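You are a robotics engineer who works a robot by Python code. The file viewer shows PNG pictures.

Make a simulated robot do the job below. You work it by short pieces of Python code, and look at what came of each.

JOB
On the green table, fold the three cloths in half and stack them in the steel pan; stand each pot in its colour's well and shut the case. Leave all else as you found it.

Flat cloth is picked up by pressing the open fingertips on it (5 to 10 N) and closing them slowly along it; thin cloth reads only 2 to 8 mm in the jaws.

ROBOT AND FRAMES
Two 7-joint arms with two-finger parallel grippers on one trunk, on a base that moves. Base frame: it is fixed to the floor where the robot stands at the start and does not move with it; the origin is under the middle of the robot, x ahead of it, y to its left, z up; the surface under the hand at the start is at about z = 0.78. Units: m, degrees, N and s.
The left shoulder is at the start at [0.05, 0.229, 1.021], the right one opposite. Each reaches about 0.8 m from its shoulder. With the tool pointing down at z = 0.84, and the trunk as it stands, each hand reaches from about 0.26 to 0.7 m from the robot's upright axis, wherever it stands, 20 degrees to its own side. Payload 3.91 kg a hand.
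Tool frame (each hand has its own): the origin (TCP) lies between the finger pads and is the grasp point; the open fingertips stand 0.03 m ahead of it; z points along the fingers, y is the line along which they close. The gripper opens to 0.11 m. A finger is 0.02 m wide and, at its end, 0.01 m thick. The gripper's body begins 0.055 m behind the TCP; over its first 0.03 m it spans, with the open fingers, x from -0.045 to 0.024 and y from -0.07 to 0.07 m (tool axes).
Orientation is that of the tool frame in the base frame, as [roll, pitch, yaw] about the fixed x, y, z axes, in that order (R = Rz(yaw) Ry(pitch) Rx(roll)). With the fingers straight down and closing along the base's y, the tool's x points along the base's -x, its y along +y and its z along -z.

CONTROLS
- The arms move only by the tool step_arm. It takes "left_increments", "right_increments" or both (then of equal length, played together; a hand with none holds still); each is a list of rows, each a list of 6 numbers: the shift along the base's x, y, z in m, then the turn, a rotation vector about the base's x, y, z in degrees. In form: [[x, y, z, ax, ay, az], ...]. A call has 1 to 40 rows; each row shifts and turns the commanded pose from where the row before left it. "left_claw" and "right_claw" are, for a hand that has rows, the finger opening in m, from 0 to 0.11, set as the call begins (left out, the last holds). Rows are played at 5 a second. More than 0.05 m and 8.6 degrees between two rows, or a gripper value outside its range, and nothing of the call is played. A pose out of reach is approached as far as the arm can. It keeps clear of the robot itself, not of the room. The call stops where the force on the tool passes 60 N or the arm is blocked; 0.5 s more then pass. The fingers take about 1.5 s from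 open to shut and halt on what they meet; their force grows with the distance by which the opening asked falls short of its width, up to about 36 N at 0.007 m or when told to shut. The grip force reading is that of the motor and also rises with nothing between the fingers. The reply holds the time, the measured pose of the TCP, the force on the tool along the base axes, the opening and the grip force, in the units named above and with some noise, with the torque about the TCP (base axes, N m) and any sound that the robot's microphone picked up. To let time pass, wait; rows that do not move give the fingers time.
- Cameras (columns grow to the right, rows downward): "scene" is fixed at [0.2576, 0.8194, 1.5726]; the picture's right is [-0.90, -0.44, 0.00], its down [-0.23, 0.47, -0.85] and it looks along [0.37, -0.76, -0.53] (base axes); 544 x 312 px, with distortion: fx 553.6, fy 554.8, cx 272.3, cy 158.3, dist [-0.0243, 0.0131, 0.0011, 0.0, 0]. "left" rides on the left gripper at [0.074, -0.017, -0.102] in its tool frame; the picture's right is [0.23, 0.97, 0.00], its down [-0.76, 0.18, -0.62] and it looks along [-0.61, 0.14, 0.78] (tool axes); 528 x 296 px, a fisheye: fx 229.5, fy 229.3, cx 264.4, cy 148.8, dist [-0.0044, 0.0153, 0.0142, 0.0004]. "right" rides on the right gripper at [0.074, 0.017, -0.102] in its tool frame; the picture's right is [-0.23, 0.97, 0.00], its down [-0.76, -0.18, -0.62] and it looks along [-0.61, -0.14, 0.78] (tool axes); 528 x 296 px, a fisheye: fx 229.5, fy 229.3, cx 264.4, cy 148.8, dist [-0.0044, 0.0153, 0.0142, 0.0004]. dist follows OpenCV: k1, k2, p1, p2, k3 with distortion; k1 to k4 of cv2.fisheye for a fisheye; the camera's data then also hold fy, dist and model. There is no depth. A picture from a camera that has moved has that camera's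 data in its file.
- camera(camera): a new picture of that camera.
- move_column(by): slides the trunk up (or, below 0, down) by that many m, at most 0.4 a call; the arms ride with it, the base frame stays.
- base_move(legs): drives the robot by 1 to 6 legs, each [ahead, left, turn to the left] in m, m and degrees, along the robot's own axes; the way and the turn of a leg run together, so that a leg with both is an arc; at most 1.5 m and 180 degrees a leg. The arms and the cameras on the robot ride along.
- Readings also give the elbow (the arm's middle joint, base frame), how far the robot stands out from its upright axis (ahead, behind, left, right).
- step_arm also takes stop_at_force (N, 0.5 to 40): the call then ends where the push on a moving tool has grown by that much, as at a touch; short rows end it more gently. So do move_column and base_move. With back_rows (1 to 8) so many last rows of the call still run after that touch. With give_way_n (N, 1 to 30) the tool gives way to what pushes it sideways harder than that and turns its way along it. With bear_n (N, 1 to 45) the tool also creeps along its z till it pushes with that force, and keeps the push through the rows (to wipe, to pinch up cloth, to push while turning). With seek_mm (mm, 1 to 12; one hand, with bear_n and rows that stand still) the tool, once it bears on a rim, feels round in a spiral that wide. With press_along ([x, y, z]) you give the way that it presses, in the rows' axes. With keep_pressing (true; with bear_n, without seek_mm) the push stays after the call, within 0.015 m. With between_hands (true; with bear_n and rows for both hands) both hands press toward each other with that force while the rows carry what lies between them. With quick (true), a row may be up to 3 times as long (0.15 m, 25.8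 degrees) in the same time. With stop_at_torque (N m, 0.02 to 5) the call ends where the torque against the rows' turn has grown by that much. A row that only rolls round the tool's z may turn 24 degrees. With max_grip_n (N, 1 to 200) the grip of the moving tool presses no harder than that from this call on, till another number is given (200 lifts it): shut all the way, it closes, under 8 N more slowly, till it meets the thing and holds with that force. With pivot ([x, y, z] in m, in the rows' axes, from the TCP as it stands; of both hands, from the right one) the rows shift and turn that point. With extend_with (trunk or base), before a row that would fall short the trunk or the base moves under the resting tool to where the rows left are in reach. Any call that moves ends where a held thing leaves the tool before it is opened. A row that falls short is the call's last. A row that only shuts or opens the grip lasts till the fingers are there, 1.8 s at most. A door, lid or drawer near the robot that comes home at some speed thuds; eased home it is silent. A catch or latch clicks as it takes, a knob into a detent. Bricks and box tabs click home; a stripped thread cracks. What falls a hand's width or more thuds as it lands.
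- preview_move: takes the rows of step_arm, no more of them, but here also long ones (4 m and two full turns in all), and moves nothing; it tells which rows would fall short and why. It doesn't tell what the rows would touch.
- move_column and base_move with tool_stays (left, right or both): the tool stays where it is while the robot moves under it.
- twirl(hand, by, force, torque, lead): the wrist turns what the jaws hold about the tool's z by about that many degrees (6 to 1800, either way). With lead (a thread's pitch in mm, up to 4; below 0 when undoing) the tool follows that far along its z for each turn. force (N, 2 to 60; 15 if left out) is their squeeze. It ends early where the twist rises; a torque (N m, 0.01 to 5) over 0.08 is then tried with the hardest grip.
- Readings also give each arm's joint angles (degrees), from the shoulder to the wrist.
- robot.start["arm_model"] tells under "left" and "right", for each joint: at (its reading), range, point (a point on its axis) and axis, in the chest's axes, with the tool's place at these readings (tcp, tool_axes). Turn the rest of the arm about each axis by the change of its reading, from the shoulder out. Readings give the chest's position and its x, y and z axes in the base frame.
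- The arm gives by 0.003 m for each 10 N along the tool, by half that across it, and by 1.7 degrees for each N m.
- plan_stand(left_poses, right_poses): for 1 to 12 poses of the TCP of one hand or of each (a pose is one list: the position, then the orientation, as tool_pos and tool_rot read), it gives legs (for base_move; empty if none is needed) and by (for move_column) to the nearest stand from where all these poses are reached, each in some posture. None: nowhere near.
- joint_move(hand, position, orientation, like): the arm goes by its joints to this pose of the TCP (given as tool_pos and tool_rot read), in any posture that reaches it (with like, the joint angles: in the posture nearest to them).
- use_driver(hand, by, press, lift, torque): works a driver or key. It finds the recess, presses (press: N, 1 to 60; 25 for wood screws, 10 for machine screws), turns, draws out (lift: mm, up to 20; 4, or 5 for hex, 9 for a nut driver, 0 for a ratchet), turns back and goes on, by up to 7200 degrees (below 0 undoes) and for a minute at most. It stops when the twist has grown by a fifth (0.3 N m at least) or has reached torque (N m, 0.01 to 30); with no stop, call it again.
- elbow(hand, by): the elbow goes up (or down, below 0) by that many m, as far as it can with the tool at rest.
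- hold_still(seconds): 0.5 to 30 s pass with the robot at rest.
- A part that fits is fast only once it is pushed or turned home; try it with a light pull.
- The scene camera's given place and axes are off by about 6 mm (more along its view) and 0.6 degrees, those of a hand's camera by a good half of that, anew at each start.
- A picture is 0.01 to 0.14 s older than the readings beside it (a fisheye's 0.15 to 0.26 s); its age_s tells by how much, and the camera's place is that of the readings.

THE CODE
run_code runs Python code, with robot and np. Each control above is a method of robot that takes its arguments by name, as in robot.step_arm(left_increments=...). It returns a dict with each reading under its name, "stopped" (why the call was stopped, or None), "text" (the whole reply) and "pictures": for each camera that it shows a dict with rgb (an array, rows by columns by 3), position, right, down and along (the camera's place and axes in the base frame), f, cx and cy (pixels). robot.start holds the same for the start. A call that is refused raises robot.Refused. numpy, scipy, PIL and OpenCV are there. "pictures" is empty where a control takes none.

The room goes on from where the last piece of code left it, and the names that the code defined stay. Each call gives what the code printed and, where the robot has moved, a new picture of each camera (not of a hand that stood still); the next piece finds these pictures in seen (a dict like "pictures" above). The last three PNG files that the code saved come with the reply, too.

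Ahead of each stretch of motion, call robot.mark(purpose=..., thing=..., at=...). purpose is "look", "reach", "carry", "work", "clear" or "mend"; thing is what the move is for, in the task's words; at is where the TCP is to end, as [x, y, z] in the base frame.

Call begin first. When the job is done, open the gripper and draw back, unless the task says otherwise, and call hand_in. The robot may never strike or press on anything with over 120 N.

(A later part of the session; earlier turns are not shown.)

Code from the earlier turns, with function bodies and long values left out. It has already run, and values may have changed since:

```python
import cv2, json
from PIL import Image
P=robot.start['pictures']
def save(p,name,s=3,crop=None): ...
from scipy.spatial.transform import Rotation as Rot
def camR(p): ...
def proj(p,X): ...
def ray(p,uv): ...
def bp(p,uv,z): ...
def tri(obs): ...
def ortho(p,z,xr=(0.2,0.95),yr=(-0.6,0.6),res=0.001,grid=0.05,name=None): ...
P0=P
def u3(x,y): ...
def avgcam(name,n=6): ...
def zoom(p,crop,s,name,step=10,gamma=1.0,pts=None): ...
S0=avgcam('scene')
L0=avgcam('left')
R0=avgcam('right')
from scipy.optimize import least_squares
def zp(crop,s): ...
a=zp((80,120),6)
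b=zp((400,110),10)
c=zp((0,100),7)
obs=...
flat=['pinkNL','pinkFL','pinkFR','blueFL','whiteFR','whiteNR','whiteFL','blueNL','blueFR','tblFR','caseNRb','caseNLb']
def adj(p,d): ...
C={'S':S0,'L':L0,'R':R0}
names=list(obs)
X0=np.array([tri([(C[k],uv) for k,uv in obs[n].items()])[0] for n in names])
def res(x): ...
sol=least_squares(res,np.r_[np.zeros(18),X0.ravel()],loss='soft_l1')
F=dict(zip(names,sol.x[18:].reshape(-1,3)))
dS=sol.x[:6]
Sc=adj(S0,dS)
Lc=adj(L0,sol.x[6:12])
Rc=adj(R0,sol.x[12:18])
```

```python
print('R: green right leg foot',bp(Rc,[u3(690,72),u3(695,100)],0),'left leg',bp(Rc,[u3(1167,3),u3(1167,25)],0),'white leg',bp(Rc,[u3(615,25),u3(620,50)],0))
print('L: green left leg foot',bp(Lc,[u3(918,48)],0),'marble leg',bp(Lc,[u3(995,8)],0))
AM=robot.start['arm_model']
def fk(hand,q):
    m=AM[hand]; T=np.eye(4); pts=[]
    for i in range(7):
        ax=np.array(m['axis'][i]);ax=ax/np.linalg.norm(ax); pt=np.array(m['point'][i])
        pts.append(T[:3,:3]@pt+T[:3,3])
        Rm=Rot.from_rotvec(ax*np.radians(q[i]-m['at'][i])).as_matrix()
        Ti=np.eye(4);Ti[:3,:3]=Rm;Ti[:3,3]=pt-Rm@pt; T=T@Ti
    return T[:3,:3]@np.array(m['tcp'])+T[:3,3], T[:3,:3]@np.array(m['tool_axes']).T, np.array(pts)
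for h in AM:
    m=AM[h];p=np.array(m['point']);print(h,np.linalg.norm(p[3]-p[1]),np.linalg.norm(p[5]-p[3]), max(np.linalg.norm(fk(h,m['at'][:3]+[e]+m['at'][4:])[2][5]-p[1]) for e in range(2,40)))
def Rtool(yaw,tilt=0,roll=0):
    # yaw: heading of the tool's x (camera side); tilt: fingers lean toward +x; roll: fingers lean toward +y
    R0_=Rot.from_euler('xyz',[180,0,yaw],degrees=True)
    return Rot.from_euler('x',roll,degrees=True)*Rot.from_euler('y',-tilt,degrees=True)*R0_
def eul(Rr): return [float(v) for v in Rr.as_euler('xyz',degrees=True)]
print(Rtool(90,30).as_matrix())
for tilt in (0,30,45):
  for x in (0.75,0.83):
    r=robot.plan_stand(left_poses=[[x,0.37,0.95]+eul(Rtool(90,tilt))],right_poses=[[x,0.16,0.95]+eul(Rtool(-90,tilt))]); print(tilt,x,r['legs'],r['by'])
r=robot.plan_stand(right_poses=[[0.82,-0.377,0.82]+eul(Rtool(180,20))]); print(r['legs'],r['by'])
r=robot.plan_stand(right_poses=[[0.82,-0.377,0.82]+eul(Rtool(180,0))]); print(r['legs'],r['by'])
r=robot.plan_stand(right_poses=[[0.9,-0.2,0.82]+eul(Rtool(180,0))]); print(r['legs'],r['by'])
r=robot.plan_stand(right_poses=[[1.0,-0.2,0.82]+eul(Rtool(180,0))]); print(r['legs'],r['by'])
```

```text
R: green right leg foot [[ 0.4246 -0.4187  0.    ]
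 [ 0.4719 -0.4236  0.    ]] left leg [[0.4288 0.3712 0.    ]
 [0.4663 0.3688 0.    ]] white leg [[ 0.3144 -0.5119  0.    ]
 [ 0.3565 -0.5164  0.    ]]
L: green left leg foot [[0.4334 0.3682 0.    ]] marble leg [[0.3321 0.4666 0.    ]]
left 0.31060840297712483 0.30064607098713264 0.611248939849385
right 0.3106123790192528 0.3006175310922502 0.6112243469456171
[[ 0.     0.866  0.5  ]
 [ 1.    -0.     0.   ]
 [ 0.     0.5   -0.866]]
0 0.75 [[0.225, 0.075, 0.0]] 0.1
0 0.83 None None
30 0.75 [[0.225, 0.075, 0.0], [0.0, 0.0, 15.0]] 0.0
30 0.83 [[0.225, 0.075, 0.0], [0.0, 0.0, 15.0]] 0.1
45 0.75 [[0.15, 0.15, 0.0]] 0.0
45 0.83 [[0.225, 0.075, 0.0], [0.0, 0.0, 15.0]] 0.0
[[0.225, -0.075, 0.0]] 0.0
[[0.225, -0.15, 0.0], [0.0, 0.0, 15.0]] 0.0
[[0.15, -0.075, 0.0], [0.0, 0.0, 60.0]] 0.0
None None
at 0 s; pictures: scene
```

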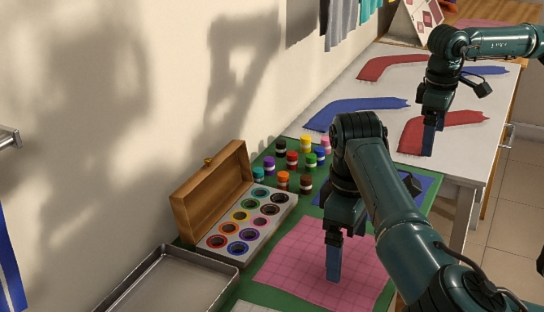

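```python
def ik(hand,pos,Rr,base,q0,zc=1.021,ez=None):
    # base=(x,y,heading); ez: wished elbow height over the shoulder
    Rb=Rot.from_euler('z',base[2],degrees=True)
    p=Rb.inv().apply(np.array(pos)-[base[0],base[1],zc]); Rt=(Rb.inv()*Rr)
    rg=np.array(AM[hand]['range']); q0=np.clip(q0,rg[:,0]+.1,rg[:,1]-.1)
    def f(q):
        t,M,pts=fk(hand,q)
        r=list((t-p)*1000)+list((Rot.from_matrix(M)*Rt.inv()).as_rotvec()*300)+list((q-q0)*0.003)
        if ez is not None: r.append((pts[3][2]-ez)*20)
        return r
    s=least_squares(f,q0,bounds=(rg[:,0],rg[:,1]))
    t,M,pts=fk(hand,s.x)
    return s.x,np.linalg.norm(s.fun[:6]),Rb.apply(pts[3])+[base[0],base[1],zc]
qL=np.array(AM['left']['at']);qR=np.array(AM['right']['at']);qL[6]=140;qR[6]=140
def chk(name,base,x,yc,z,tilt,ez=0.1,hw=0.093,zc=1.021):
    o=name
    for h,q,s in(('left',qL,1),('right',qR,-1)):
        qq,e,el=ik(h,[x,yc+s*hw,z],Rtool(90*s,tilt),base,q,zc,ez); o+=' | %s %s e=%.1f el %s'%(h[0],np.round(qq).astype(int),e,np.round(el,2))
    print(o)
for ez in (0.12,0.0):
  chk('blue',(0.15,-0.12,0),0.535,-0.318,0.81,0,ez)
  for B in((0.15,0.15,0),(0.19,0.11,5)):
    print(B,ez)
    chk('pink',B,0.535,-0.02,0.81,0,ez)
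    chk('white',B,0.537,0.275,0.81,0,ez)
    chk('pan hi',B,0.815,0.265,0.95,35,ez)
    chk('pan lo',B,0.72,0.265,0.815,42,ez)
```

```text
blue | l [ 115  -11 -121   86  -58   60  171] e=0.0 el [0.48 0.03 1.14] | r [ 133   57 -147  120  -79   63  139] e=0.0 el [ 0.34 -0.6   1.13]
(0.15, 0.15, 0) 0.12
pink | l [ 116   -6 -121   92  -61   59  172] e=0.0 el [0.48 0.33 1.14] | r [ 131   52 -145  121  -78   61  144] e=0.0 el [ 0.36 -0.32  1.14]
white | l [ 126   46 -138  120  -78   61  151] e=0.0 el [0.39 0.59 1.14] | r [ 116    2 -122   99  -65   59  172] e=0.0 el [ 0.48 -0.07  1.15]
pan hi | l [ 118   29 -122   73  -86   54  135] e=0.0 el [0.45 0.52 1.14] | r [ 115   -7 -127   49  -73   57  145] e=0.0 el [ 0.48 -0.02  1.14]
pan lo | l [ 104   44 -120  106 -131   52  172] e=0.1 el [0.43 0.58 1.07] | r [  81   10  -91   87 -140   79  172] e=0.1 el [ 0.5  -0.11  0.97]
(0.19, 0.11, 5) 0.12
pink | l [ 123   -7 -124  102  -57   51  172] e=0.0 el [0.48 0.31 1.18] | r [ 135   57 -147  134  -84   63  159] e=0.0 el [ 0.42 -0.35  1.14]
white | l [ 128   49 -140  125  -79   61  148] e=0.0 el [0.38 0.58 1.14] | r [ 131   -9 -132  104  -46   43  172] e=0.0 el [ 0.49 -0.03  1.21]
pan hi | l [ 118   32 -120   80  -88   54  134] e=0.0 el [0.45 0.51 1.14] | r [ 114    2 -114   65  -91   66  160] e=0.0 el [ 0.54 -0.08  1.14]
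pan lo | l [ 108   46 -125  111 -132   49  172] e=0.1 el [0.42 0.57 1.08] | r [  71   10  -80   94 -151   93  172] e=0.1 el [ 0.55 -0.12  0.92]
blue | l [ 114  -10 -119   86  -61   62  172] e=0.1 el [0.48 0.04 1.13] | r [ 91  69 -96 120 -92  86 141] e=0.0 el [ 0.33 -0.63  1.02]
(0.15, 0.15, 0) 0.0
pink | l [ 116   -6 -121   92  -61   59  172] e=0.1 el [0.48 0.33 1.14] | r [ 91  64 -95 121 -92  86 146] e=0.0 el [ 0.35 -0.35  1.02]
white | l [ 91  57 -95 120 -92  86 154] e=0.0 el [0.39 0.63 1.02] | r [ 116    2 -122   99  -65   59  172] e=0.2 el [ 0.48 -0.07  1.15]
pan hi | l [  89   32  -72   73 -118   79  129] e=0.0 el [0.47 0.53 1.02] | r [  89   -4  -66   49 -134   84  138] e=0.0 el [ 0.51 -0.04  1.02]
pan lo | l [  91   48 -104  106 -134   60  164] e=0.0 el [0.42 0.6  1.02] | r [  81   10  -91   87 -140   79  172] e=0.0 el [ 0.5  -0.11  0.97]
(0.19, 0.11, 5) 0.0
pink | l [ 123   -7 -124  102  -57   51  172] e=0.1 el [0.49 0.31 1.18] | r [ 91  70 -96 134 -93  86 159] e=0.0 el [ 0.41 -0.39  1.02]
white | l [ 91  60 -95 125 -92  86 149] e=0.0 el [0.37 0.62 1.02] | r [ 131   -9 -132  104  -46   43  172] e=0.1 el [ 0.49 -0.03  1.21]
pan hi | l [  89   35  -72   80 -116   79  128] e=0.0 el [0.47 0.53 1.02] | r [  89    3  -71   65 -131   91  151] e=0.0 el [ 0.57 -0.08  1.02]
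pan lo | l [  91   51 -104  111 -134   58  161] e=0.0 el [0.41 0.59 1.02] | r [  71   10  -80   94 -151   93  172] e=0.1 el [ 0.55 -0.12  0.92]
at 0 s; pictures: none, as the robot has not moved
```

```python
qL=np.array([118,30,-120,95,105,-62,-30.]);qR=qL.copy()
for ez in (0.14,0.04):
  chk('blue',(0.15,-0.15,0),0.535,-0.318,0.81,0,ez)
  chk('blue up',(0.15,-0.15,0),0.535,-0.318,0.98,0,ez)
  for B in((0.15,0.15,0),):
    print(B,ez)
    chk('pink',B,0.535,-0.02,0.81,0,ez)
    chk('white',B,0.537,0.275,0.81,0,ez)
    chk('pan hi',B,0.815,0.265,0.95,35,ez)
    chk('pan lo',B,0.72,0.265,0.815,42,ez)
for B in ((0.21,-0.08,0),):
  for n,pp in (('black',F['black']),('pink',F['pink']),('brown',F['brown']),('teal',F['teal']),('wred',[0.772,0.05,0.83]),('wblack',[0.722,-0.157,0.83])):
    for tilt in (0,20):
        qq,e,el=ik('right',pp,Rtool(180,tilt),B,qR,1.021,0.1);print(n,tilt,np.round(qq),round(e,1),el)
```

```text
blue | l [ 119   -8 -125   92  125  -55  -11] e=0.0 el [0.47 0.02 1.16] | r [ 133   50 -147  121  104  -59  -36] e=0.0 el [ 0.36 -0.61  1.15]
blue up | l [117   2 -94  85 117 -90  -8] e=0.0 el [0.48 0.07 1.16] | r [ 142   56 -124  113  119  -90  -41] e=0.0 el [ 0.33 -0.63  1.16]
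(0.15, 0.15, 0) 0.14
pink | l [ 119   -8 -125   92  125  -55  -11] e=0.0 el [0.47 0.32 1.16] | r [ 133   50 -147  121  104  -59  -37] e=0.0 el [ 0.36 -0.31  1.15]
white | l [ 130   42 -143  120  106  -57  -30] e=0.0 el [0.39 0.58 1.16] | r [ 119    0 -125   99  119  -56  -10] e=0.0 el [ 0.48 -0.06  1.16]
pan hi | l [ 122   26 -131   73  101  -49  -46] e=0.0 el [0.45 0.5  1.16] | r [ 120  -12 -141   49  125  -51  -39] e=0.0 el [ 0.47 -0.    1.16]
pan lo | l [ 122   31 -147  106   50  -37   11] e=0.0 el [0.44 0.53 1.15] | r [ 120  -10 -143   87   76  -40   20] e=0.0 el [ 0.47 -0.01  1.16]
blue | l [  98    2 -102   92   98  -78   -1] e=0.0 el [0.51 0.07 1.06] | r [ 107   62 -115  121   92  -78  -34] e=0.0 el [ 0.36 -0.64  1.06]
blue up | l [  96   -1  -69   85   95 -111   -2] e=0.0 el [0.51 0.05 1.06] | r [ 102   60  -75  113  106 -110  -32] e=0.0 el [ 0.37 -0.64  1.06]
(0.15, 0.15, 0) 0.04
pink | l [  98    1 -102   92   98  -78   -1] e=0.0 el [0.51 0.37 1.06] | r [ 108   62 -115  121   92  -78  -34] e=0.0 el [ 0.35 -0.35  1.06]
white | l [ 104   55 -111  120   92  -78  -26] e=0.0 el [0.39 0.62 1.06] | r [  98    9 -103   99   97  -78   -2] e=0.0 el [ 0.51 -0.11  1.06]
pan hi | l [ 99  34 -88  73  72 -71 -48] e=0.0 el [0.47 0.53 1.06] | r [ 97  -2 -85  49  65 -76 -37] e=0.0 el [ 0.51 -0.05  1.06]
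pan lo | l [ 102   45 -118  106   48  -54   -9] e=0.0 el [0.43 0.59 1.06] | r [  99    7 -113   87   55  -65    5] e=0.0 el [ 0.51 -0.1   1.06]
black 0 [ 110.   22. -147.   52.  138.  -69.   10.] 0.0 [ 0.5397 -0.4142  1.1058]
black 20 [ 116.   35. -140.   77.  110.  -46.   32.] 0.0 [ 0.5014 -0.477   1.1209]
pink 0 [ 122.   49. -142.   85.  115.  -67.   22.] 0.0 [ 0.45   -0.5335  1.1209]
pink 20 [ 130.   58. -147.  102.   93.  -49.   37.] 0.0 [ 0.4025 -0.5673  1.1182]
brown 0 [ 114.   32. -125.   97.  109.  -67.   54.] 0.0 [ 0.5128 -0.4591  1.1211]
brown 20 [ 116.   38. -126.  112.   81.  -58.   76.] 0.0 [ 0.4953 -0.4854  1.1209]
teal 0 [ 111.    6. -147.   54.  144.  -66.   25.] 0.0 [ 0.5545 -0.3304  1.1173]
teal 20 [ 112.   20. -132.   79.  102.  -50.   54.] 0.0 [ 0.5394 -0.4007  1.121 ]
wred 0 [ 90. -23. -90.  24.  90. -88.  47.] 17.4 [ 0.5375 -0.1695  1.0207]
wred 20 [ 109.  -23. -133.   48.  121.  -59.   62.] 0.0 [ 0.5288 -0.1745  1.0992]
wblack 0 [ 111.   16. -123.   82.  116.  -69.   55.] 0.0 [ 0.5457 -0.3785  1.1211]
wblack 20 [ 112.   22. -120.   99.   87.  -61.   78.] 0.0 [ 0.5367 -0.4085  1.121 ]
at 0 s; pictures: none, as the robot has not moved
```

```python
ST=dict(robot.start)
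def upd(r,show=True):
    for k,v in r.items():
        if k not in('pictures',): ST[k]=v
    if show:
        o='t=%.1f stop=%s base=%s'%(r['time'],r['stopped'],ST.get('robot x, y, heading'))
        for h in('left','right'):
            if h+'_tool_pos' in r: o+='\n %s p=%s r=%s F=%s w=%s g=%s q=%s'%(h[0],r[h+'_tool_pos'],r[h+'_tool_rot'],r[h+'_ft_force'],r[h+'_gripper_width'],r[h+'_grip_force'],np.round(r[h+'_joint angles']).astype(int))
        print(o)
        known=('time','left_','right_','trunk travel','robot x','stands out','chest')
        ex=[l for l in r['text'].split('\n') if not l.startswith(known)]
        if ex: print(' >>',ex)
    return r
robot.mark(purpose='reach',thing='blue cloth',at=[0.535,-0.41,0.81])
r=upd(robot.base_move(legs=[[0.147,-0.147,0]]))
print(r['text'])
```

```text
t=2.1 stop=None base=[0.1481, -0.1464, 0.3]
 l p=[0.5967, 0.029, 1.0165] r=[179.8, 0.3, 179.9] F=[0.1, 0.2, -0.2] w=0.1099 g=0.1 q=[ 124   39 -103   95  -63   97 -125]
 r p=[0.5495, -0.3868, 1.0244] r=[-179.8, 0.0, -179.8] F=[-0.2, 0.1, 0.2] w=0.1099 g=0.0 q=[ 138   51 -114  106  -59   97 -130]
time: 2.1
left_tool_pos: [0.5967, 0.029, 1.0165]
left_tool_rot: [179.8, 0.3, 179.9]
left_ft_force: [0.1, 0.2, -0.2]
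left_wrist_torque: [-0.03, 0.01, 0.0]
left_gripper_width: 0.1099
left_grip_force: 0.1
left_joint angles: [124.4, 38.7, -102.8, 94.9, -63.2, 97.0, -125.3]
left_elbow: [0.4101, 0.261, 1.1611]
right_tool_pos: [0.5495, -0.3868, 1.0244]
right_tool_rot: [-179.8, 0.0, -179.8]
right_ft_force: [-0.2, 0.1, 0.2]
right_wrist_torque: [-0.01, -0.04, -0.01]
right_gripper_width: 0.1099
right_grip_force: 0.0
right_joint angles: [137.5, 50.7, -113.9, 105.6, -58.9, 96.7, -129.7]
right_elbow: [0.3472, -0.604, 1.17]
trunk travel left (down, up): [-0.241, 0.262]
robot x, y, heading: [0.1481, -0.1464, 0.3]
stands out: [0.5, 0.3, 0.47, 0.53]
chest position: [0.1487, -0.1469, 1.0208]
chest axes: [[1.0, 0.0014, -0.0002], [-0.0014, 1.0, 0.0001], [0.0002, -0.0001, 1.0]]
at 2 s; pictures: scene, right, left
```

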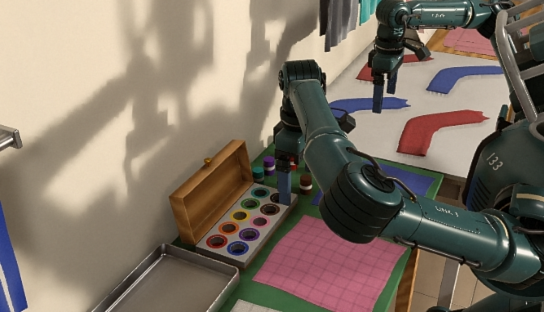

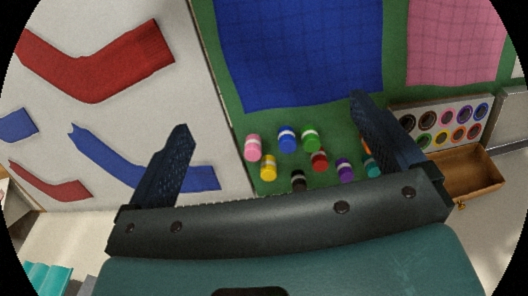

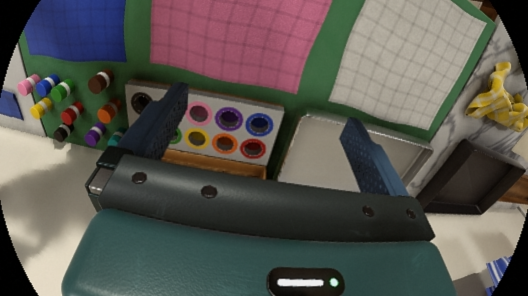

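```python
S1=avgcam('scene',4); L1=avgcam('left',4); R1=avgcam('right',4)
B=(0.148,-0.146,0.3)
pR=[0.535,-0.42,0.98]; pL=[0.535,-0.10,0.98]
qr,e,el=ik('right',pR,Rtool(-90),B,qR,1.021,0.13); ql,e2,el2=ik('left',pL,Rtool(90),B,qL,1.021,0.13); print(qr,ql)
robot.mark(purpose='reach',thing='blue cloth',at=[0.535,-0.41,0.81])
r=upd(robot.joint_move(hand='right',position=pR,orientation=eul(Rtool(-90)),like=[float(v) for v in qr]))
robot.mark(purpose='reach',thing='blue cloth',at=[0.535,-0.225,0.81])
r=upd(robot.joint_move(hand='left',position=pL,orientation=eul(Rtool(90)),like=[float(v) for v in ql]))
```

```text
[ 140.8932   58.4679 -123.1881  112.9764  117.0828  -91.9107  -42.3019] [116.7109  23.5101 -93.3536 102.6728 115.4882 -91.9144 -11.4327]
t=7.3 stop=None base=[0.1485, -0.1467, 0.3]
 l p=[0.5969, 0.0287, 1.0166] r=[179.9, 0.3, 179.9] F=[-0.2, -0.4, 0.0] w=0.1099 g=0.1 q=[ 124   39 -103   95  -63   97 -125]
 r p=[0.5348, -0.4212, 0.9803] r=[180.0, 0.2, -90.3] F=[-0.1, 0.3, 0.1] w=0.1099 g=0.1 q=[ 138   59 -119  113  116  -94  -41]
t=12.8 stop=None base=[0.1485, -0.1467, 0.3]
 l p=[0.5353, -0.1, 0.9802] r=[179.9, -0.2, 90.0] F=[0.4, -0.2, 0.3] w=0.1099 g=0.0 q=[117  24 -93 103 115 -92 -11]
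 r p=[0.5352, -0.4209, 0.9804] r=[-179.9, 0.2, -90.2] F=[-0.2, 0.4, 0.7] w=0.1099 g=0.0 q=[ 138   59 -119  113  116  -94  -41]
at 13 s; pictures: scene, right, left
```

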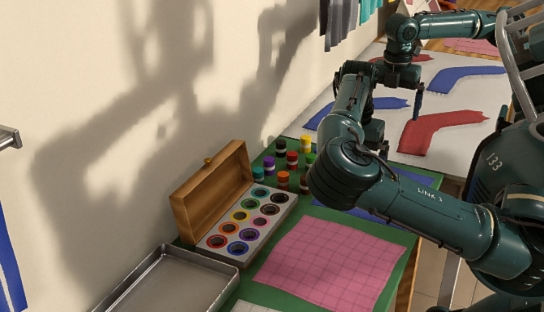

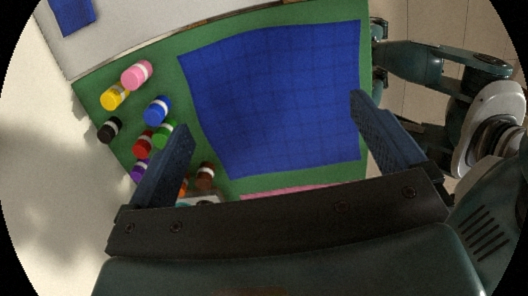

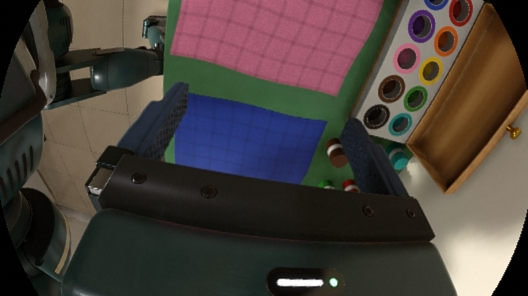

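```python
L2=avgcam('left',4); R2=avgcam('right',4)
o1=ortho(R2,0.781,xr=(0.36,0.88),yr=(-0.52,0.0),res=0.0007); o2=ortho(L2,0.781,xr=(0.36,0.88),yr=(-0.36,0.16),res=0.0007)
Image.fromarray(np.hstack([o2,o1])).save('a.png')
def gam(im,g=0.6): return (255*(im/255.)**g).astype(np.uint8)
o1=ortho(R2,0.15,xr=(-0.3,0.6),yr=(-0.6,0.3),res=0.0012); o2=ortho(L2,0.15,xr=(-0.3,0.6),yr=(-0.6,0.3),res=0.0012)
Image.fromarray(gam(np.hstack([o2,o1]))).save('b.png')
Image.fromarray(np.vstack([gam(cv2.resize(R2['rgb'],None,fx=2.5,fy=2.5,interpolation=cv2.INTER_CUBIC)),gam(cv2.resize(L2['rgb'],None,fx=2.5,fy=2.5,interpolation=cv2.INTER_CUBIC))])).save('c.png')
```

```text
at 13 s; pictures: a.png, b.png, c.png
```

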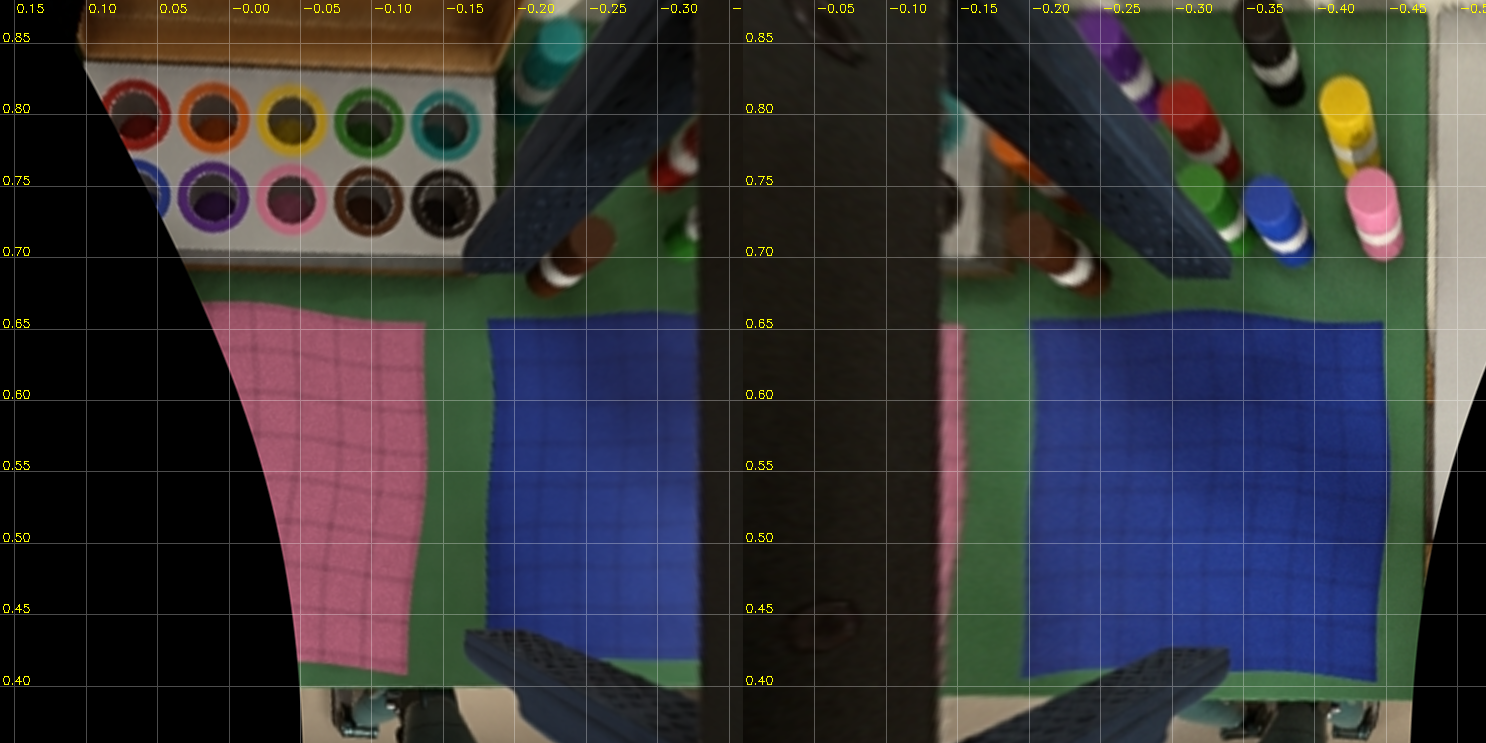

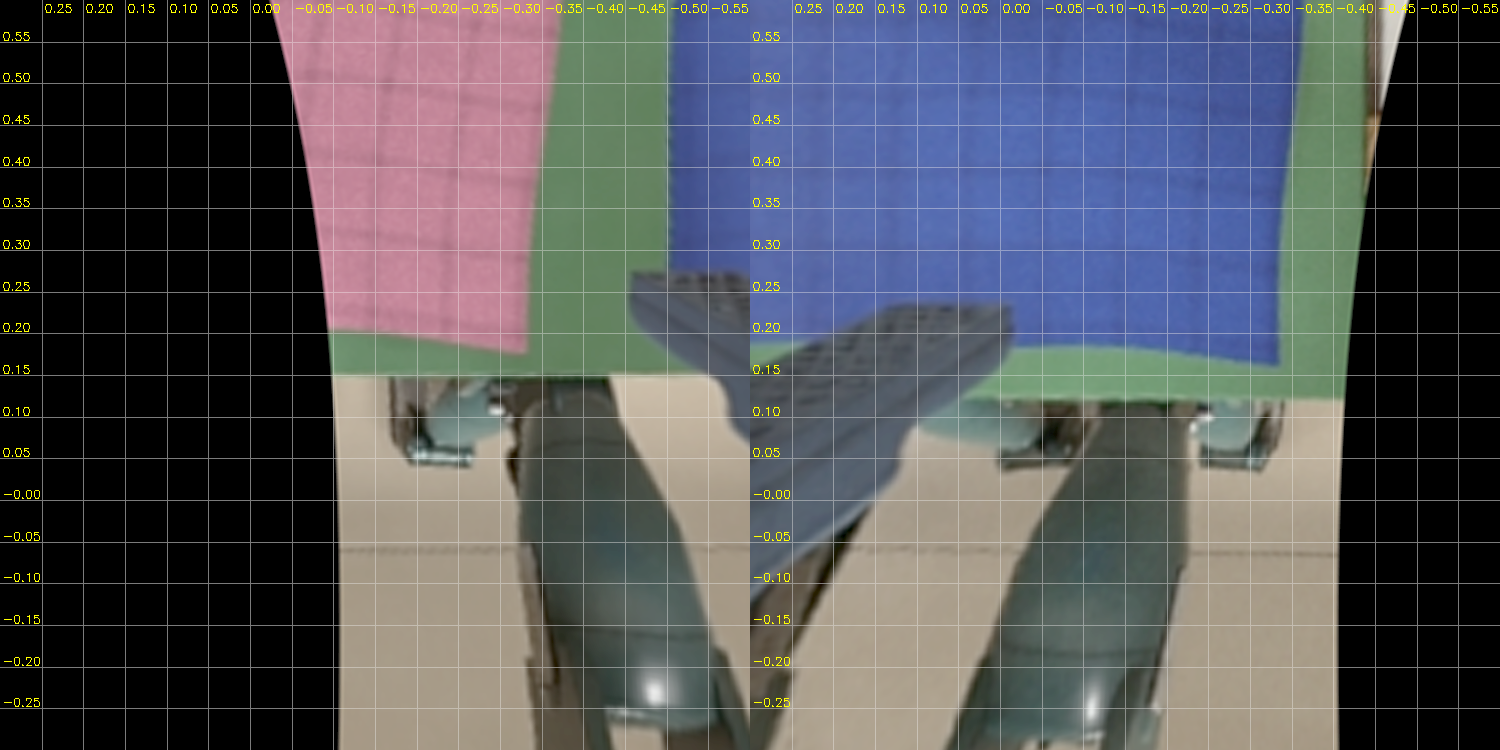

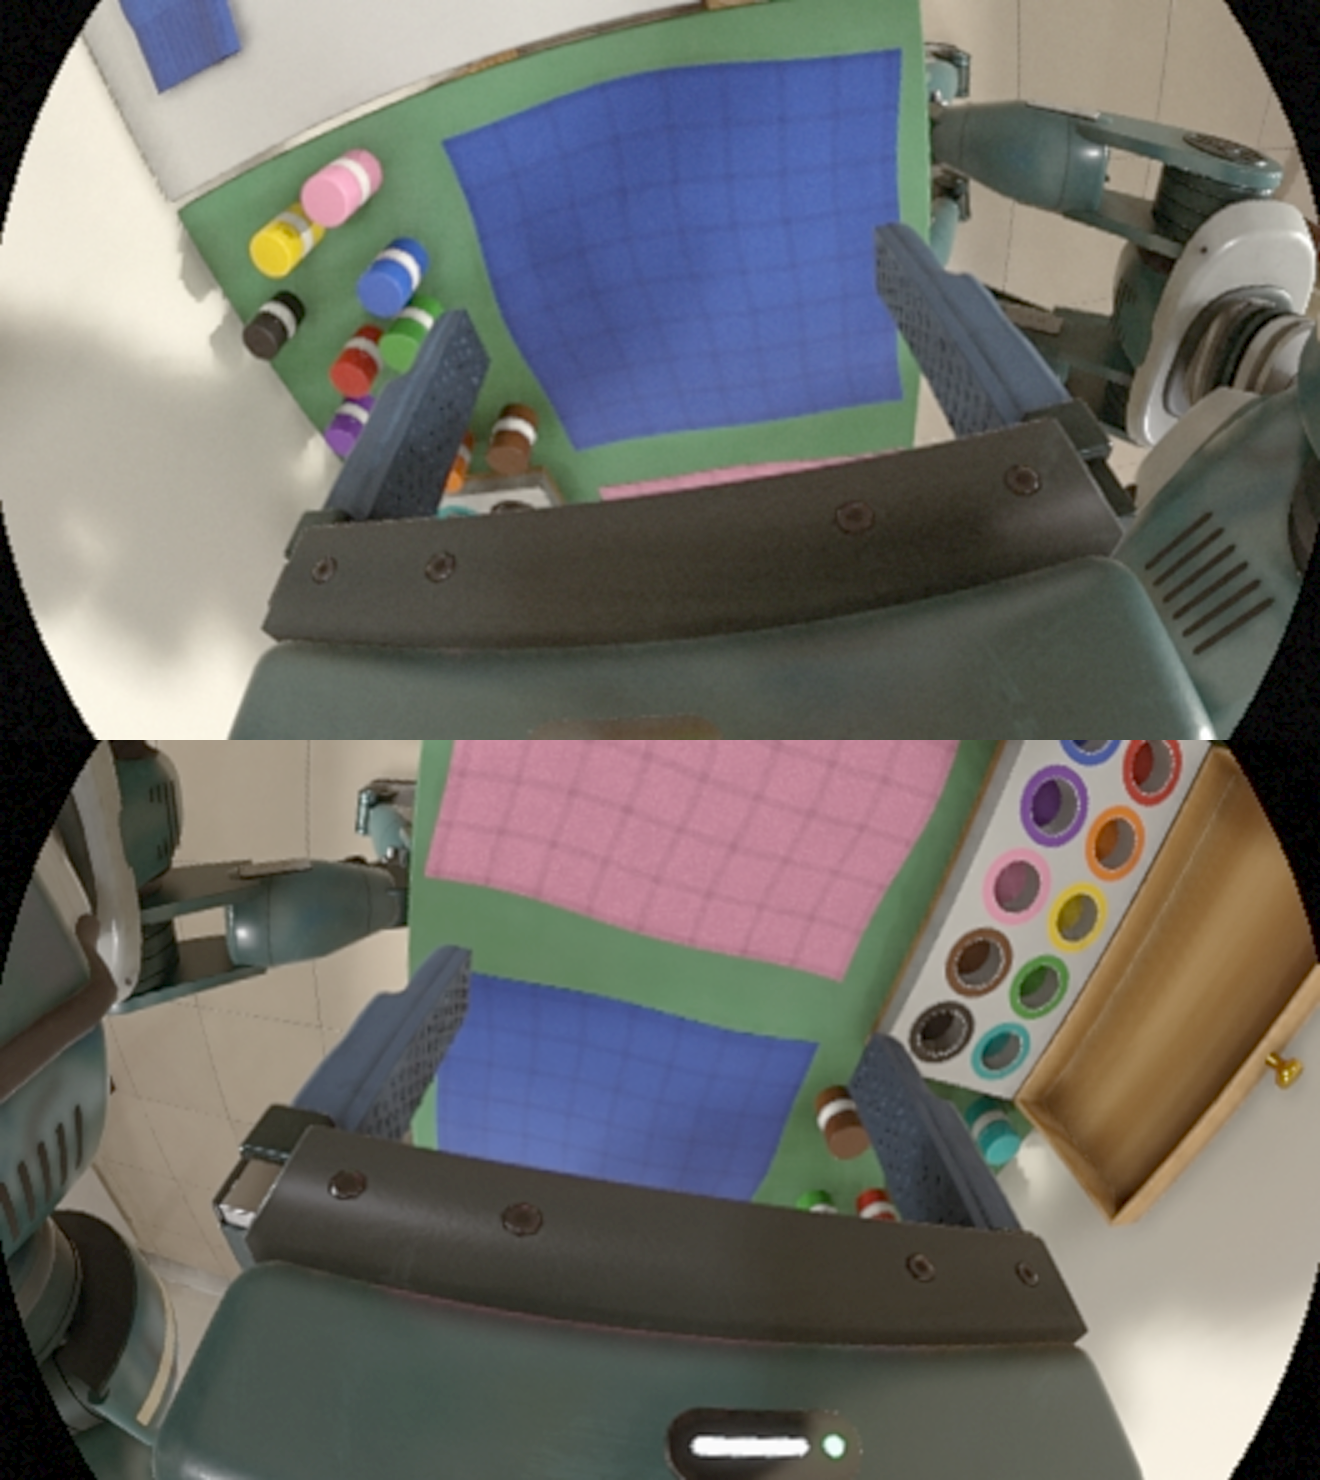

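```python
MNT={'left':(np.array([0.074,-0.017,-0.102]),),'right':(np.array([0.074,0.017,-0.102]),)}
def pose(h,st=None):
    st=st or ST
    return np.array(st[h+'_tool_pos']),Rot.from_euler('xyz',st[h+'_tool_rot'],degrees=True)
# nominal mount from start data
for h,pic in(('left',P0['left']),('right',P0['right'])):
    t,Rr=pose(h,robot.start); print(h,Rr.inv().apply(pic['position']-t),Rr.inv().apply(camR(pic)))
for h,pic in(('left',L2),('right',R2)):
    t,Rr=pose(h); print(h,Rr.inv().apply(pic['position']-t),Rr.inv().apply(camR(pic)))
ims=[]
for h,pic in(('left',L2),('right',R2)):
    t,Rr=pose(h); row=[]
    for s in(-1,1):
        pts=np.array([[x,s*y,z] for x in(-.01,.01) for y in(.055,.065) for z in (0.03,)]+[[x,s*.055,z] for x in(-.01,.01) for z in(0.02,0.01,0,-0.01)])
        uv=proj(pic,t+Rr.apply(pts)); c0=uv[:4].mean(0).astype(int)
        crop=(c0[0]-35,c0[1]-20,c0[0]+35,c0[1]+45); print(h,s,crop,uv[:4].round(1).tolist())
        zoom(pic,crop,10,'t.png',gamma=0.55,pts=uv); row.append(np.array(Image.open('t.png')))
    ims.append(np.hstack(row))
Image.fromarray(np.vstack(ims)).save('a.png')
import os; os.remove('t.png')
```

```text
left [ 0.0735 -0.017  -0.102 ] [[ 0.2281  0.9736  0.0008]
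 [-0.7602  0.1786 -0.6248]
 [-0.6085  0.1419  0.7808]]
right [ 0.0738  0.0175 -0.1015] [[-0.2269  0.9739 -0.0006]
 [-0.7608 -0.1777 -0.6242]
 [-0.608  -0.1412  0.7813]]
left [ 0.0742 -0.0168 -0.1022] [[ 0.2277  0.9737 -0.0013]
 [-0.7625  0.1775 -0.6222]
 [-0.6055  0.1427  0.7828]]
right [ 0.0738  0.0167 -0.1015] [[-0.2263  0.974   0.0012]
 [-0.7617 -0.1761 -0.6235]
 [-0.6072 -0.142   0.7818]]
left -1 (np.int64(140), np.int64(78), np.int64(210), np.int64(143)) [[181.9, 112.6], [168.4, 110.3], [183.2, 86.2], [168.8, 84.0]]
left 1 (np.int64(309), np.int64(111), np.int64(379), np.int64(176)) [[332.8, 141.6], [344.3, 144.1], [343.6, 119.3], [355.5, 122.4]]
right -1 (np.int64(149), np.int64(111), np.int64(219), np.int64(176)) [[195.6, 141.3], [184.0, 143.8], [184.8, 118.9], [172.8, 122.0]]
right 1 (np.int64(318), np.int64(77), np.int64(388), np.int64(142)) [[347.2, 112.3], [360.7, 110.0], [346.0, 85.8], [360.4, 83.6]]
at 13 s; pictures: a.png
```

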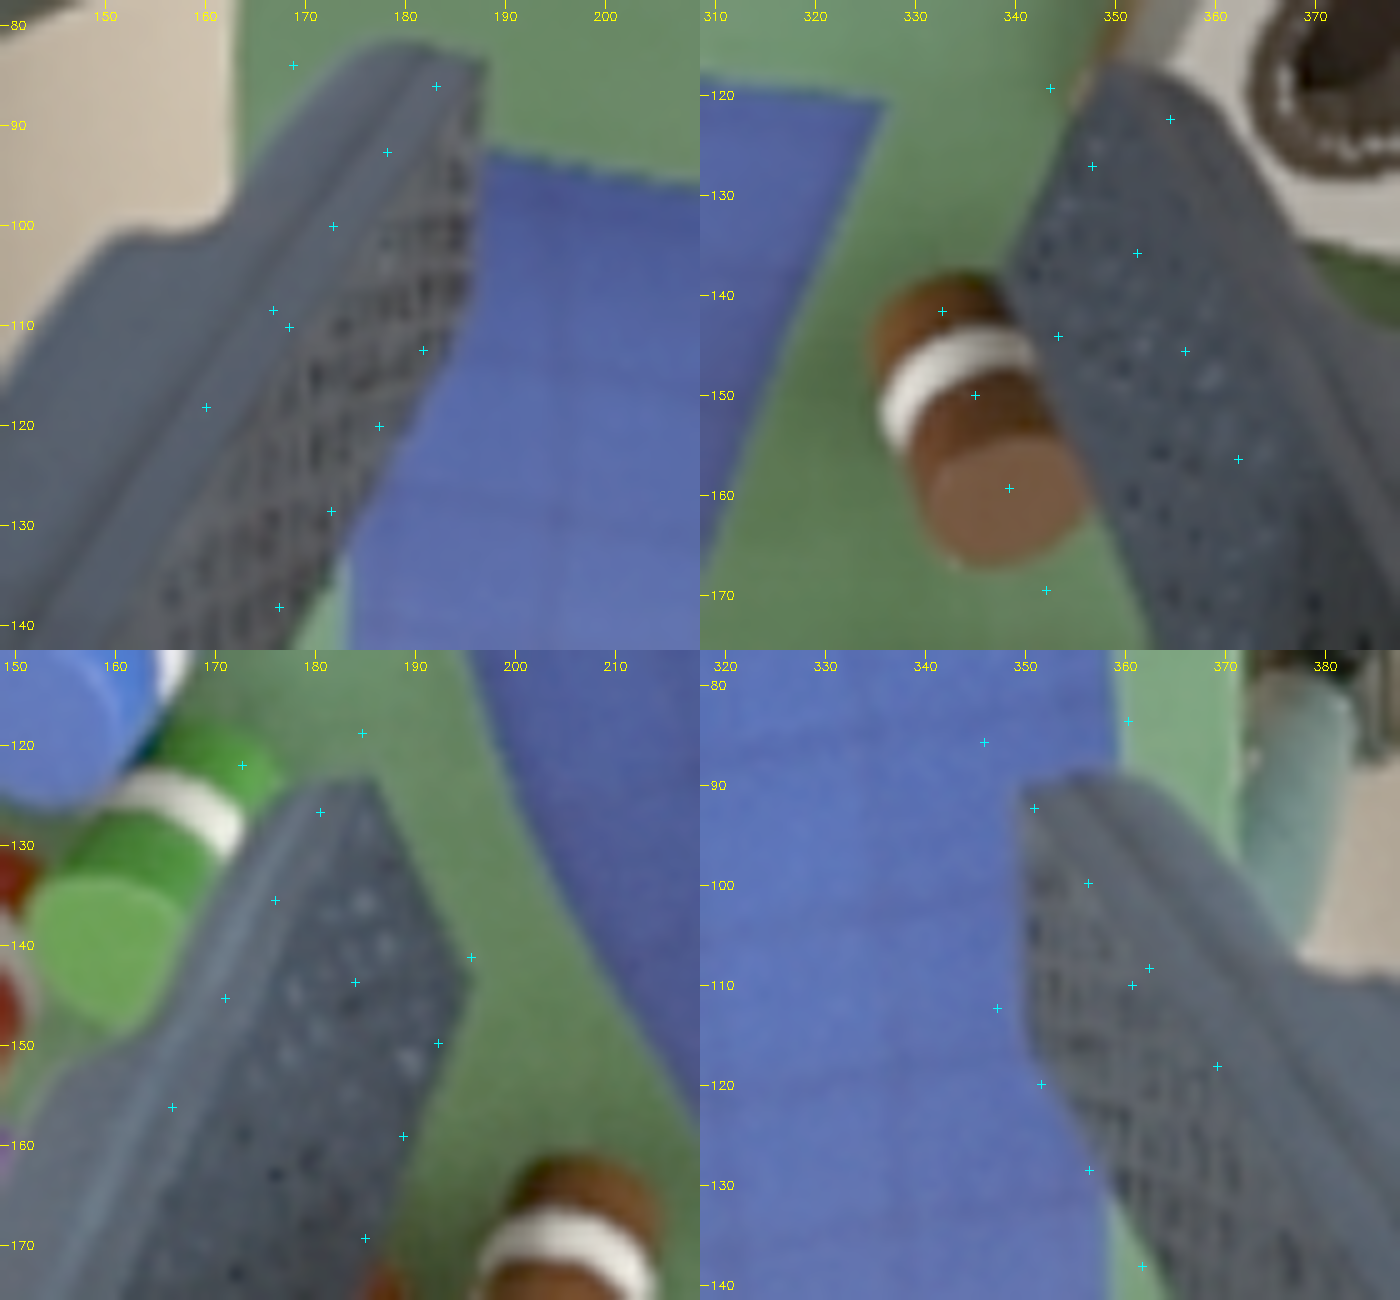

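```python
from scipy.ndimage import map_coordinates, gaussian_filter
def samp(p,W):
    uv=proj(p,W.reshape(-1,3)); im=p['rgb'].astype(np.float32)
    o=np.stack([map_coordinates(im[:,:,c],[uv[:,1],uv[:,0]],order=3,mode='nearest') for c in range(3)],1)
    return o.reshape(W.shape[:-1]+(3,))
def corner(p,xy,sx,sy,z=0.781):
    # sx,sy: signs pointing out of the cloth
    xy=np.array(xy[:2],float)
    for it,w in enumerate((0.02,0.008,0.006)):
        ts=np.linspace(0.02,0.045,8) if it==0 else np.linspace(0.007,0.028,8); ss=np.linspace(-w,w,61); L=[]
        for (d,n) in((np.array([0,-sy]),np.array([sx,0])),(np.array([-sx,0]),np.array([0,sy]))):
            W=xy+ts[:,None,None]*d+ss[None,:,None]*n; W=np.concatenate([W,np.full(W.shape[:2]+(1,),z)],2)
            v=samp(p,W); dc=v[:,:10].mean((0,1))-v[:,-10:].mean((0,1)); g=-np.gradient(v@dc,axis=1); g=np.clip(g-0.4*g.max(1,keepdims=True),0,None)
            e=(g*ss).sum(1)/g.sum(1); k=np.polyfit(ts,e,1); L.append((xy+k[1]*n,d+k[0]*n))
        t=np.linalg.solve(np.c_[L[0][1],-L[1][1]],L[1][0]-L[0][0]); xy=L[0][0]+t[0]*L[0][1]
    return proj(p,[xy[0],xy[1],z])[0],xy
def ring(p,xy,z=0.806,r0=0.0225,rng=0.012):
    xy=np.array(xy[:2],float); res=0.0005; n=int((r0+rng+0.006)/res); g=np.arange(-n,n+1)*res
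    X,Y=np.meshgrid(xy[0]+g,xy[1]+g,indexing='ij'); v=samp(p,np.stack([X,Y,np.full(X.shape,z)],2))
    th=np.linspace(0,2*np.pi,72,endpoint=False); cs=np.stack([np.cos(th),np.sin(th)],1)
    def at(P_): return np.stack([map_coordinates(v[:,:,c],[(P_[...,0]-xy[0])/res+n,(P_[...,1]-xy[1])/res+n],order=1,mode='nearest') for c in range(3)],-1)
    gg=np.arange(-rng,rng+1e-9,0.001); Cc=np.stack(np.meshgrid(gg,gg,indexing='ij'),2).reshape(-1,2)+xy
    d=at(Cc[:,None]+cs*(r0+0.002))-at(Cc[:,None]+cs*(r0-0.002)); sc=np.linalg.norm(d.mean(1),axis=1); c0=Cc[sc.argmax()]; dc=d[sc.argmax()].mean(0); r=r0
    for it in range(3):
        ss=np.linspace(-0.003,0.003,25); gr=np.gradient(at(c0+cs[:,None]*(r+ss)[None,:,None])@dc,axis=1); gr=np.clip(gr-0.4*np.abs(gr).max(1,keepdims=True),1e-9,None)
        e=(gr*ss).sum(1)/gr.sum(1); s=least_squares(lambda k:(cs@k[:2]+k[2]-e)/0.0003,np.zeros(3),loss='cauchy'); c0=c0+s.x[:2]; r+=s.x[2]
    return proj(p,[c0[0],c0[1],z])[0],c0,r,np.median(np.abs(s.fun))*0.3
WN=[['blue','purple','pink','brown','black'],['red','orange','yellow','green','teal']]
W0={}
for i in range(2):
    for j in range(5):
        uv,c0,r,e=ring(Sc,[0.722+0.05*i,0.047-0.05*j]); W0[WN[i][j]]=c0; print(WN[i][j],c0,round(r,4),round(e,2))
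VIEW={'S':(S0,None),'S1':(S1,None),'L0':(L0,'left'),'R0':(R0,'right'),'L1':(L1,'left'),'R1':(R1,'right'),'L2':(L2,'left'),'R2':(R2,'right')}
CN={'pinkNL':(-1,1),'pinkFL':(1,1),'pinkFR':(1,-1),'pinkNR':(-1,-1),'blueFL':(1,1),'blueFR':(1,-1),'blueNL':(-1,1),'blueNR':(-1,-1),'whiteFR':(1,-1),'whiteNR':(-1,-1),'whiteFL':(1,1),'whiteNL':(-1,1)}
F['pinkNR']=np.array([0.407,-0.137,.781]);F['blueNR']=np.array([0.405,-0.442,.781]);F['whiteNL']=np.array([0.41,0.398,.781])
vis={'S':['pinkFL','pinkFR'],'S1':['pinkFL','pinkFR','blueNR','pinkNR'],'L0':['pinkNL','pinkFL','pinkFR','blueFL','whiteFR','whiteNR','whiteNL','blueNL'],'R0':['pinkNL','pinkNR','pinkFL','pinkFR','blueFL','blueFR','blueNL','blueNR','whiteFR','whiteNR','whiteFL'],
'L1':['pinkFL','pinkFR','blueFL','blueFR','whiteFR'],'R1':['blueFR','pinkFR','pinkFL'],'L2':['pinkNR','pinkFR','blueFL'],'R2':['blueFL','blueFR','blueNL','blueNR']}
visw={'S':list(W0),'L1':['blue','purple','pink','red','orange','yellow'],'R1':['blue','purple','pink','brown','red','orange','yellow'],'L2':['purple','pink','brown','black','orange','yellow','green','teal']}
OB=[]
for v in vis:
    for n in vis[v]:
        try:
            uv,xy=corner(VIEW[v][0],F[n],*CN[n]); OB.append((v,n,uv)); print(v,n,xy,(xy-F[n][:2])*1000)
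        except Exception as e: print(v,n,'fail')
for v in visw:
    for n in visw[v]:
        uv,c0,r,e=ring(VIEW[v][0],W0[n],rng=0.018); OB.append((v,'w'+n,uv)); print(v,n,c0,(c0-W0[n])*1000,round(r,4),round(e,2))
```

```text
blue [0.722 0.048] 0.0229 0.24
purple [ 0.7218 -0.0026] 0.0228 0.22
pink [ 0.7296 -0.052 ] 0.0221 1.19
brown [ 0.7215 -0.1039] 0.0229 0.2
black [ 0.7212 -0.1547] 0.0227 0.18
red [0.7732 0.0482] 0.0229 0.13
orange [ 0.773  -0.0024] 0.023 0.17
yellow [ 0.78   -0.0511] 0.0225 0.43
green [ 0.7727 -0.1038] 0.0229 0.2
teal [ 0.7723 -0.1545] 0.0229 0.19
S pinkFL [0.6541 0.1025] [-10.0609   6.4029]
S pinkFR [ 0.6433 -0.1405] [-10.9917  11.3071]
S1 pinkFL [0.6541 0.1024] [-10.0743   6.3541]
S1 pinkFR [ 0.6433 -0.1404] [-10.9775  11.3914]
S1 blueNR [ 0.3918 -0.4653] [-13.225  -23.3323]
S1 pinkNR [ 0.394  -0.1356] [-13.0093   1.4478]
L0 pinkNL [0.414  0.1145] [-0.849   6.1769]
L0 pinkFL [0.6625 0.1012] [-1.6822  5.1191]
L0 pinkFR [ 0.6536 -0.1461] [-0.7571  5.6788]
L0 blueFL [ 0.6569 -0.19  ] [-0.8332  7.9119]
L0 whiteFR [0.6608 0.1568] [-2.5919  4.3471]
L0 whiteNR [0.4118 0.1573] [-1.0276  5.6774]
L0 whiteNL [0.409  0.4022] [-0.9738  4.1948]
L0 blueNL [ 0.4081 -0.185 ] [-1.5002  8.1018]
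R0 pinkNL [0.4172 0.1101] [2.3205 1.8529]
R0 pinkNR [ 0.4055 -0.1395] [-1.4994 -2.4784]
R0 pinkFL [0.6708 0.098 ] [6.6637 1.9371]
R0 pinkFR [ 0.6599 -0.1532] [ 5.627  -1.3875]
R0 blueFL [ 0.6631 -0.1992] [ 5.3553 -1.3   ]
R0 blueFR [ 0.6612 -0.4495] [ 5.9168 -4.3406]
R0 blueNL [ 0.3945 -0.1961] [-15.1574  -3.0038]
R0 blueNR [ 0.4086 -0.4436] [ 3.5714 -1.6495]
R0 whiteFR [0.6682 0.154 ] [4.8036 1.5127]
R0 whiteNR [0.4151 0.1545] [2.2332 2.8254]
R0 whiteFL [0.6676 0.4061] [8.0793 7.1998]
L1 pinkFL [0.6654 0.0986] [1.2257 2.56  ]
L1 pinkFR [ 0.6552 -0.1471] [0.9089 4.6513]
L1 blueFL [ 0.659  -0.1915] [1.275  6.3894]
L1 blueFR [ 0.6656 -0.4927] [ 10.2657 -47.5218]
L1 whiteFR [0.6637 0.154 ] [0.3953 1.4982]
R1 blueFR [ 0.6609 -0.4481] [ 5.5689 -2.9301]
R1 pinkFR [ 0.6593 -0.1527] [ 4.9525 -0.9766]
R1 pinkFL [0.6699 0.0978] [5.7589 1.7103]
L2 pinkNR [ 0.399  -0.1247] [-7.9517 12.3472]
L2 pinkFR [ 0.6545 -0.1368] [ 0.1578 14.9305]
L2 blueFL [ 0.6572 -0.1803] [-0.5592 17.5657]
R2 blueFL [ 0.657  -0.2001] [-0.7673 -2.2275]
R2 blueFR [ 0.6551 -0.4478] [-0.2112 -2.6631]
R2 blueNL [ 0.3879 -0.1911] [-21.7671   1.9441]
R2 blueNR [ 0.4024 -0.4432] [-2.5527 -1.2066]
S blue [0.7106 0.0556] [-11.4745   7.5418] 0.0227 0.25
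S purple [0.71   0.0058] [-11.7789   8.4085] 0.0225 0.2
S pink [ 0.734  -0.0686] [  4.4088 -16.5884] 0.0212 0.77
S brown [ 0.7092 -0.0937] [-12.2764  10.1634] 0.0226 0.21
S black [ 0.7087 -0.1437] [-12.4995  11.021 ] 0.0224 0.2
S red [0.761  0.0559] [-12.1626   7.726 ] 0.0226 0.12
S orange [0.7606 0.0061] [-12.3765   8.5464] 0.0227 0.17
S yellow [ 0.7673 -0.041 ] [-12.6927  10.1209] 0.0222 0.47
S green [ 0.7598 -0.0935] [-12.9419  10.3086] 0.0226 0.23
S teal [ 0.7591 -0.1433] [-13.1938  11.2481] 0.0226 0.22
L1 blue [0.7218 0.0494] [-0.2201  1.3573] 0.0226 0.21
L1 purple [ 0.7216 -0.0005] [-0.17    2.0913] 0.0227 0.17
L1 pink [ 0.7214 -0.0507] [-8.1755  1.2934] 0.0231 0.16
L1 red [0.773 0.049] [-0.2049  0.8102] 0.0226 0.15
L1 orange [ 0.7727 -0.001 ] [-0.2604  1.4347] 0.0227 0.13
L1 yellow [ 0.7727 -0.0509] [-7.2579  0.178 ] 0.0229 0.25
R1 blue [0.7282 0.0472] [ 6.1674 -0.8084] 0.023 0.13
R1 purple [ 0.7276 -0.0037] [ 5.8366 -1.0875] 0.023 0.11
R1 pink [ 0.7197 -0.0528] [-9.844  -0.8523] 0.0226 0.75
R1 brown [ 0.7268 -0.1058] [ 5.3045 -1.967 ] 0.023 0.12
R1 red [0.7804 0.0472] [ 7.2084 -1.0399] 0.023 0.19
R1 orange [ 0.7799 -0.0039] [ 6.9339 -1.4764] 0.0229 0.15
R1 yellow [ 0.7796 -0.0548] [-0.3906 -3.732 ] 0.0236 0.32
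L2 purple [0.7237 0.0079] [ 1.8757 10.5618] 0.0228 0.16
L2 pink [ 0.7221 -0.0422] [-7.4432  9.7751] 0.0228 0.18
L2 brown [ 0.7208 -0.0919] [-0.7212 11.9479] 0.0224 0.23
L2 black [ 0.7193 -0.1409] [-1.8705 13.8102] 0.0221 0.17
L2 orange [0.7745 0.0076] [ 1.5189 10.0268] 0.0227 0.18
L2 yellow [ 0.773  -0.0425] [-6.9947  8.5654] 0.0225 0.24
L2 green [ 0.7711 -0.0921] [-1.5994 11.6639] 0.0224 0.17
L2 teal [ 0.7694 -0.1412] [-2.9479 13.297 ] 0.0222 0.23
at 13 s; pictures: none, as the robot has not moved
```

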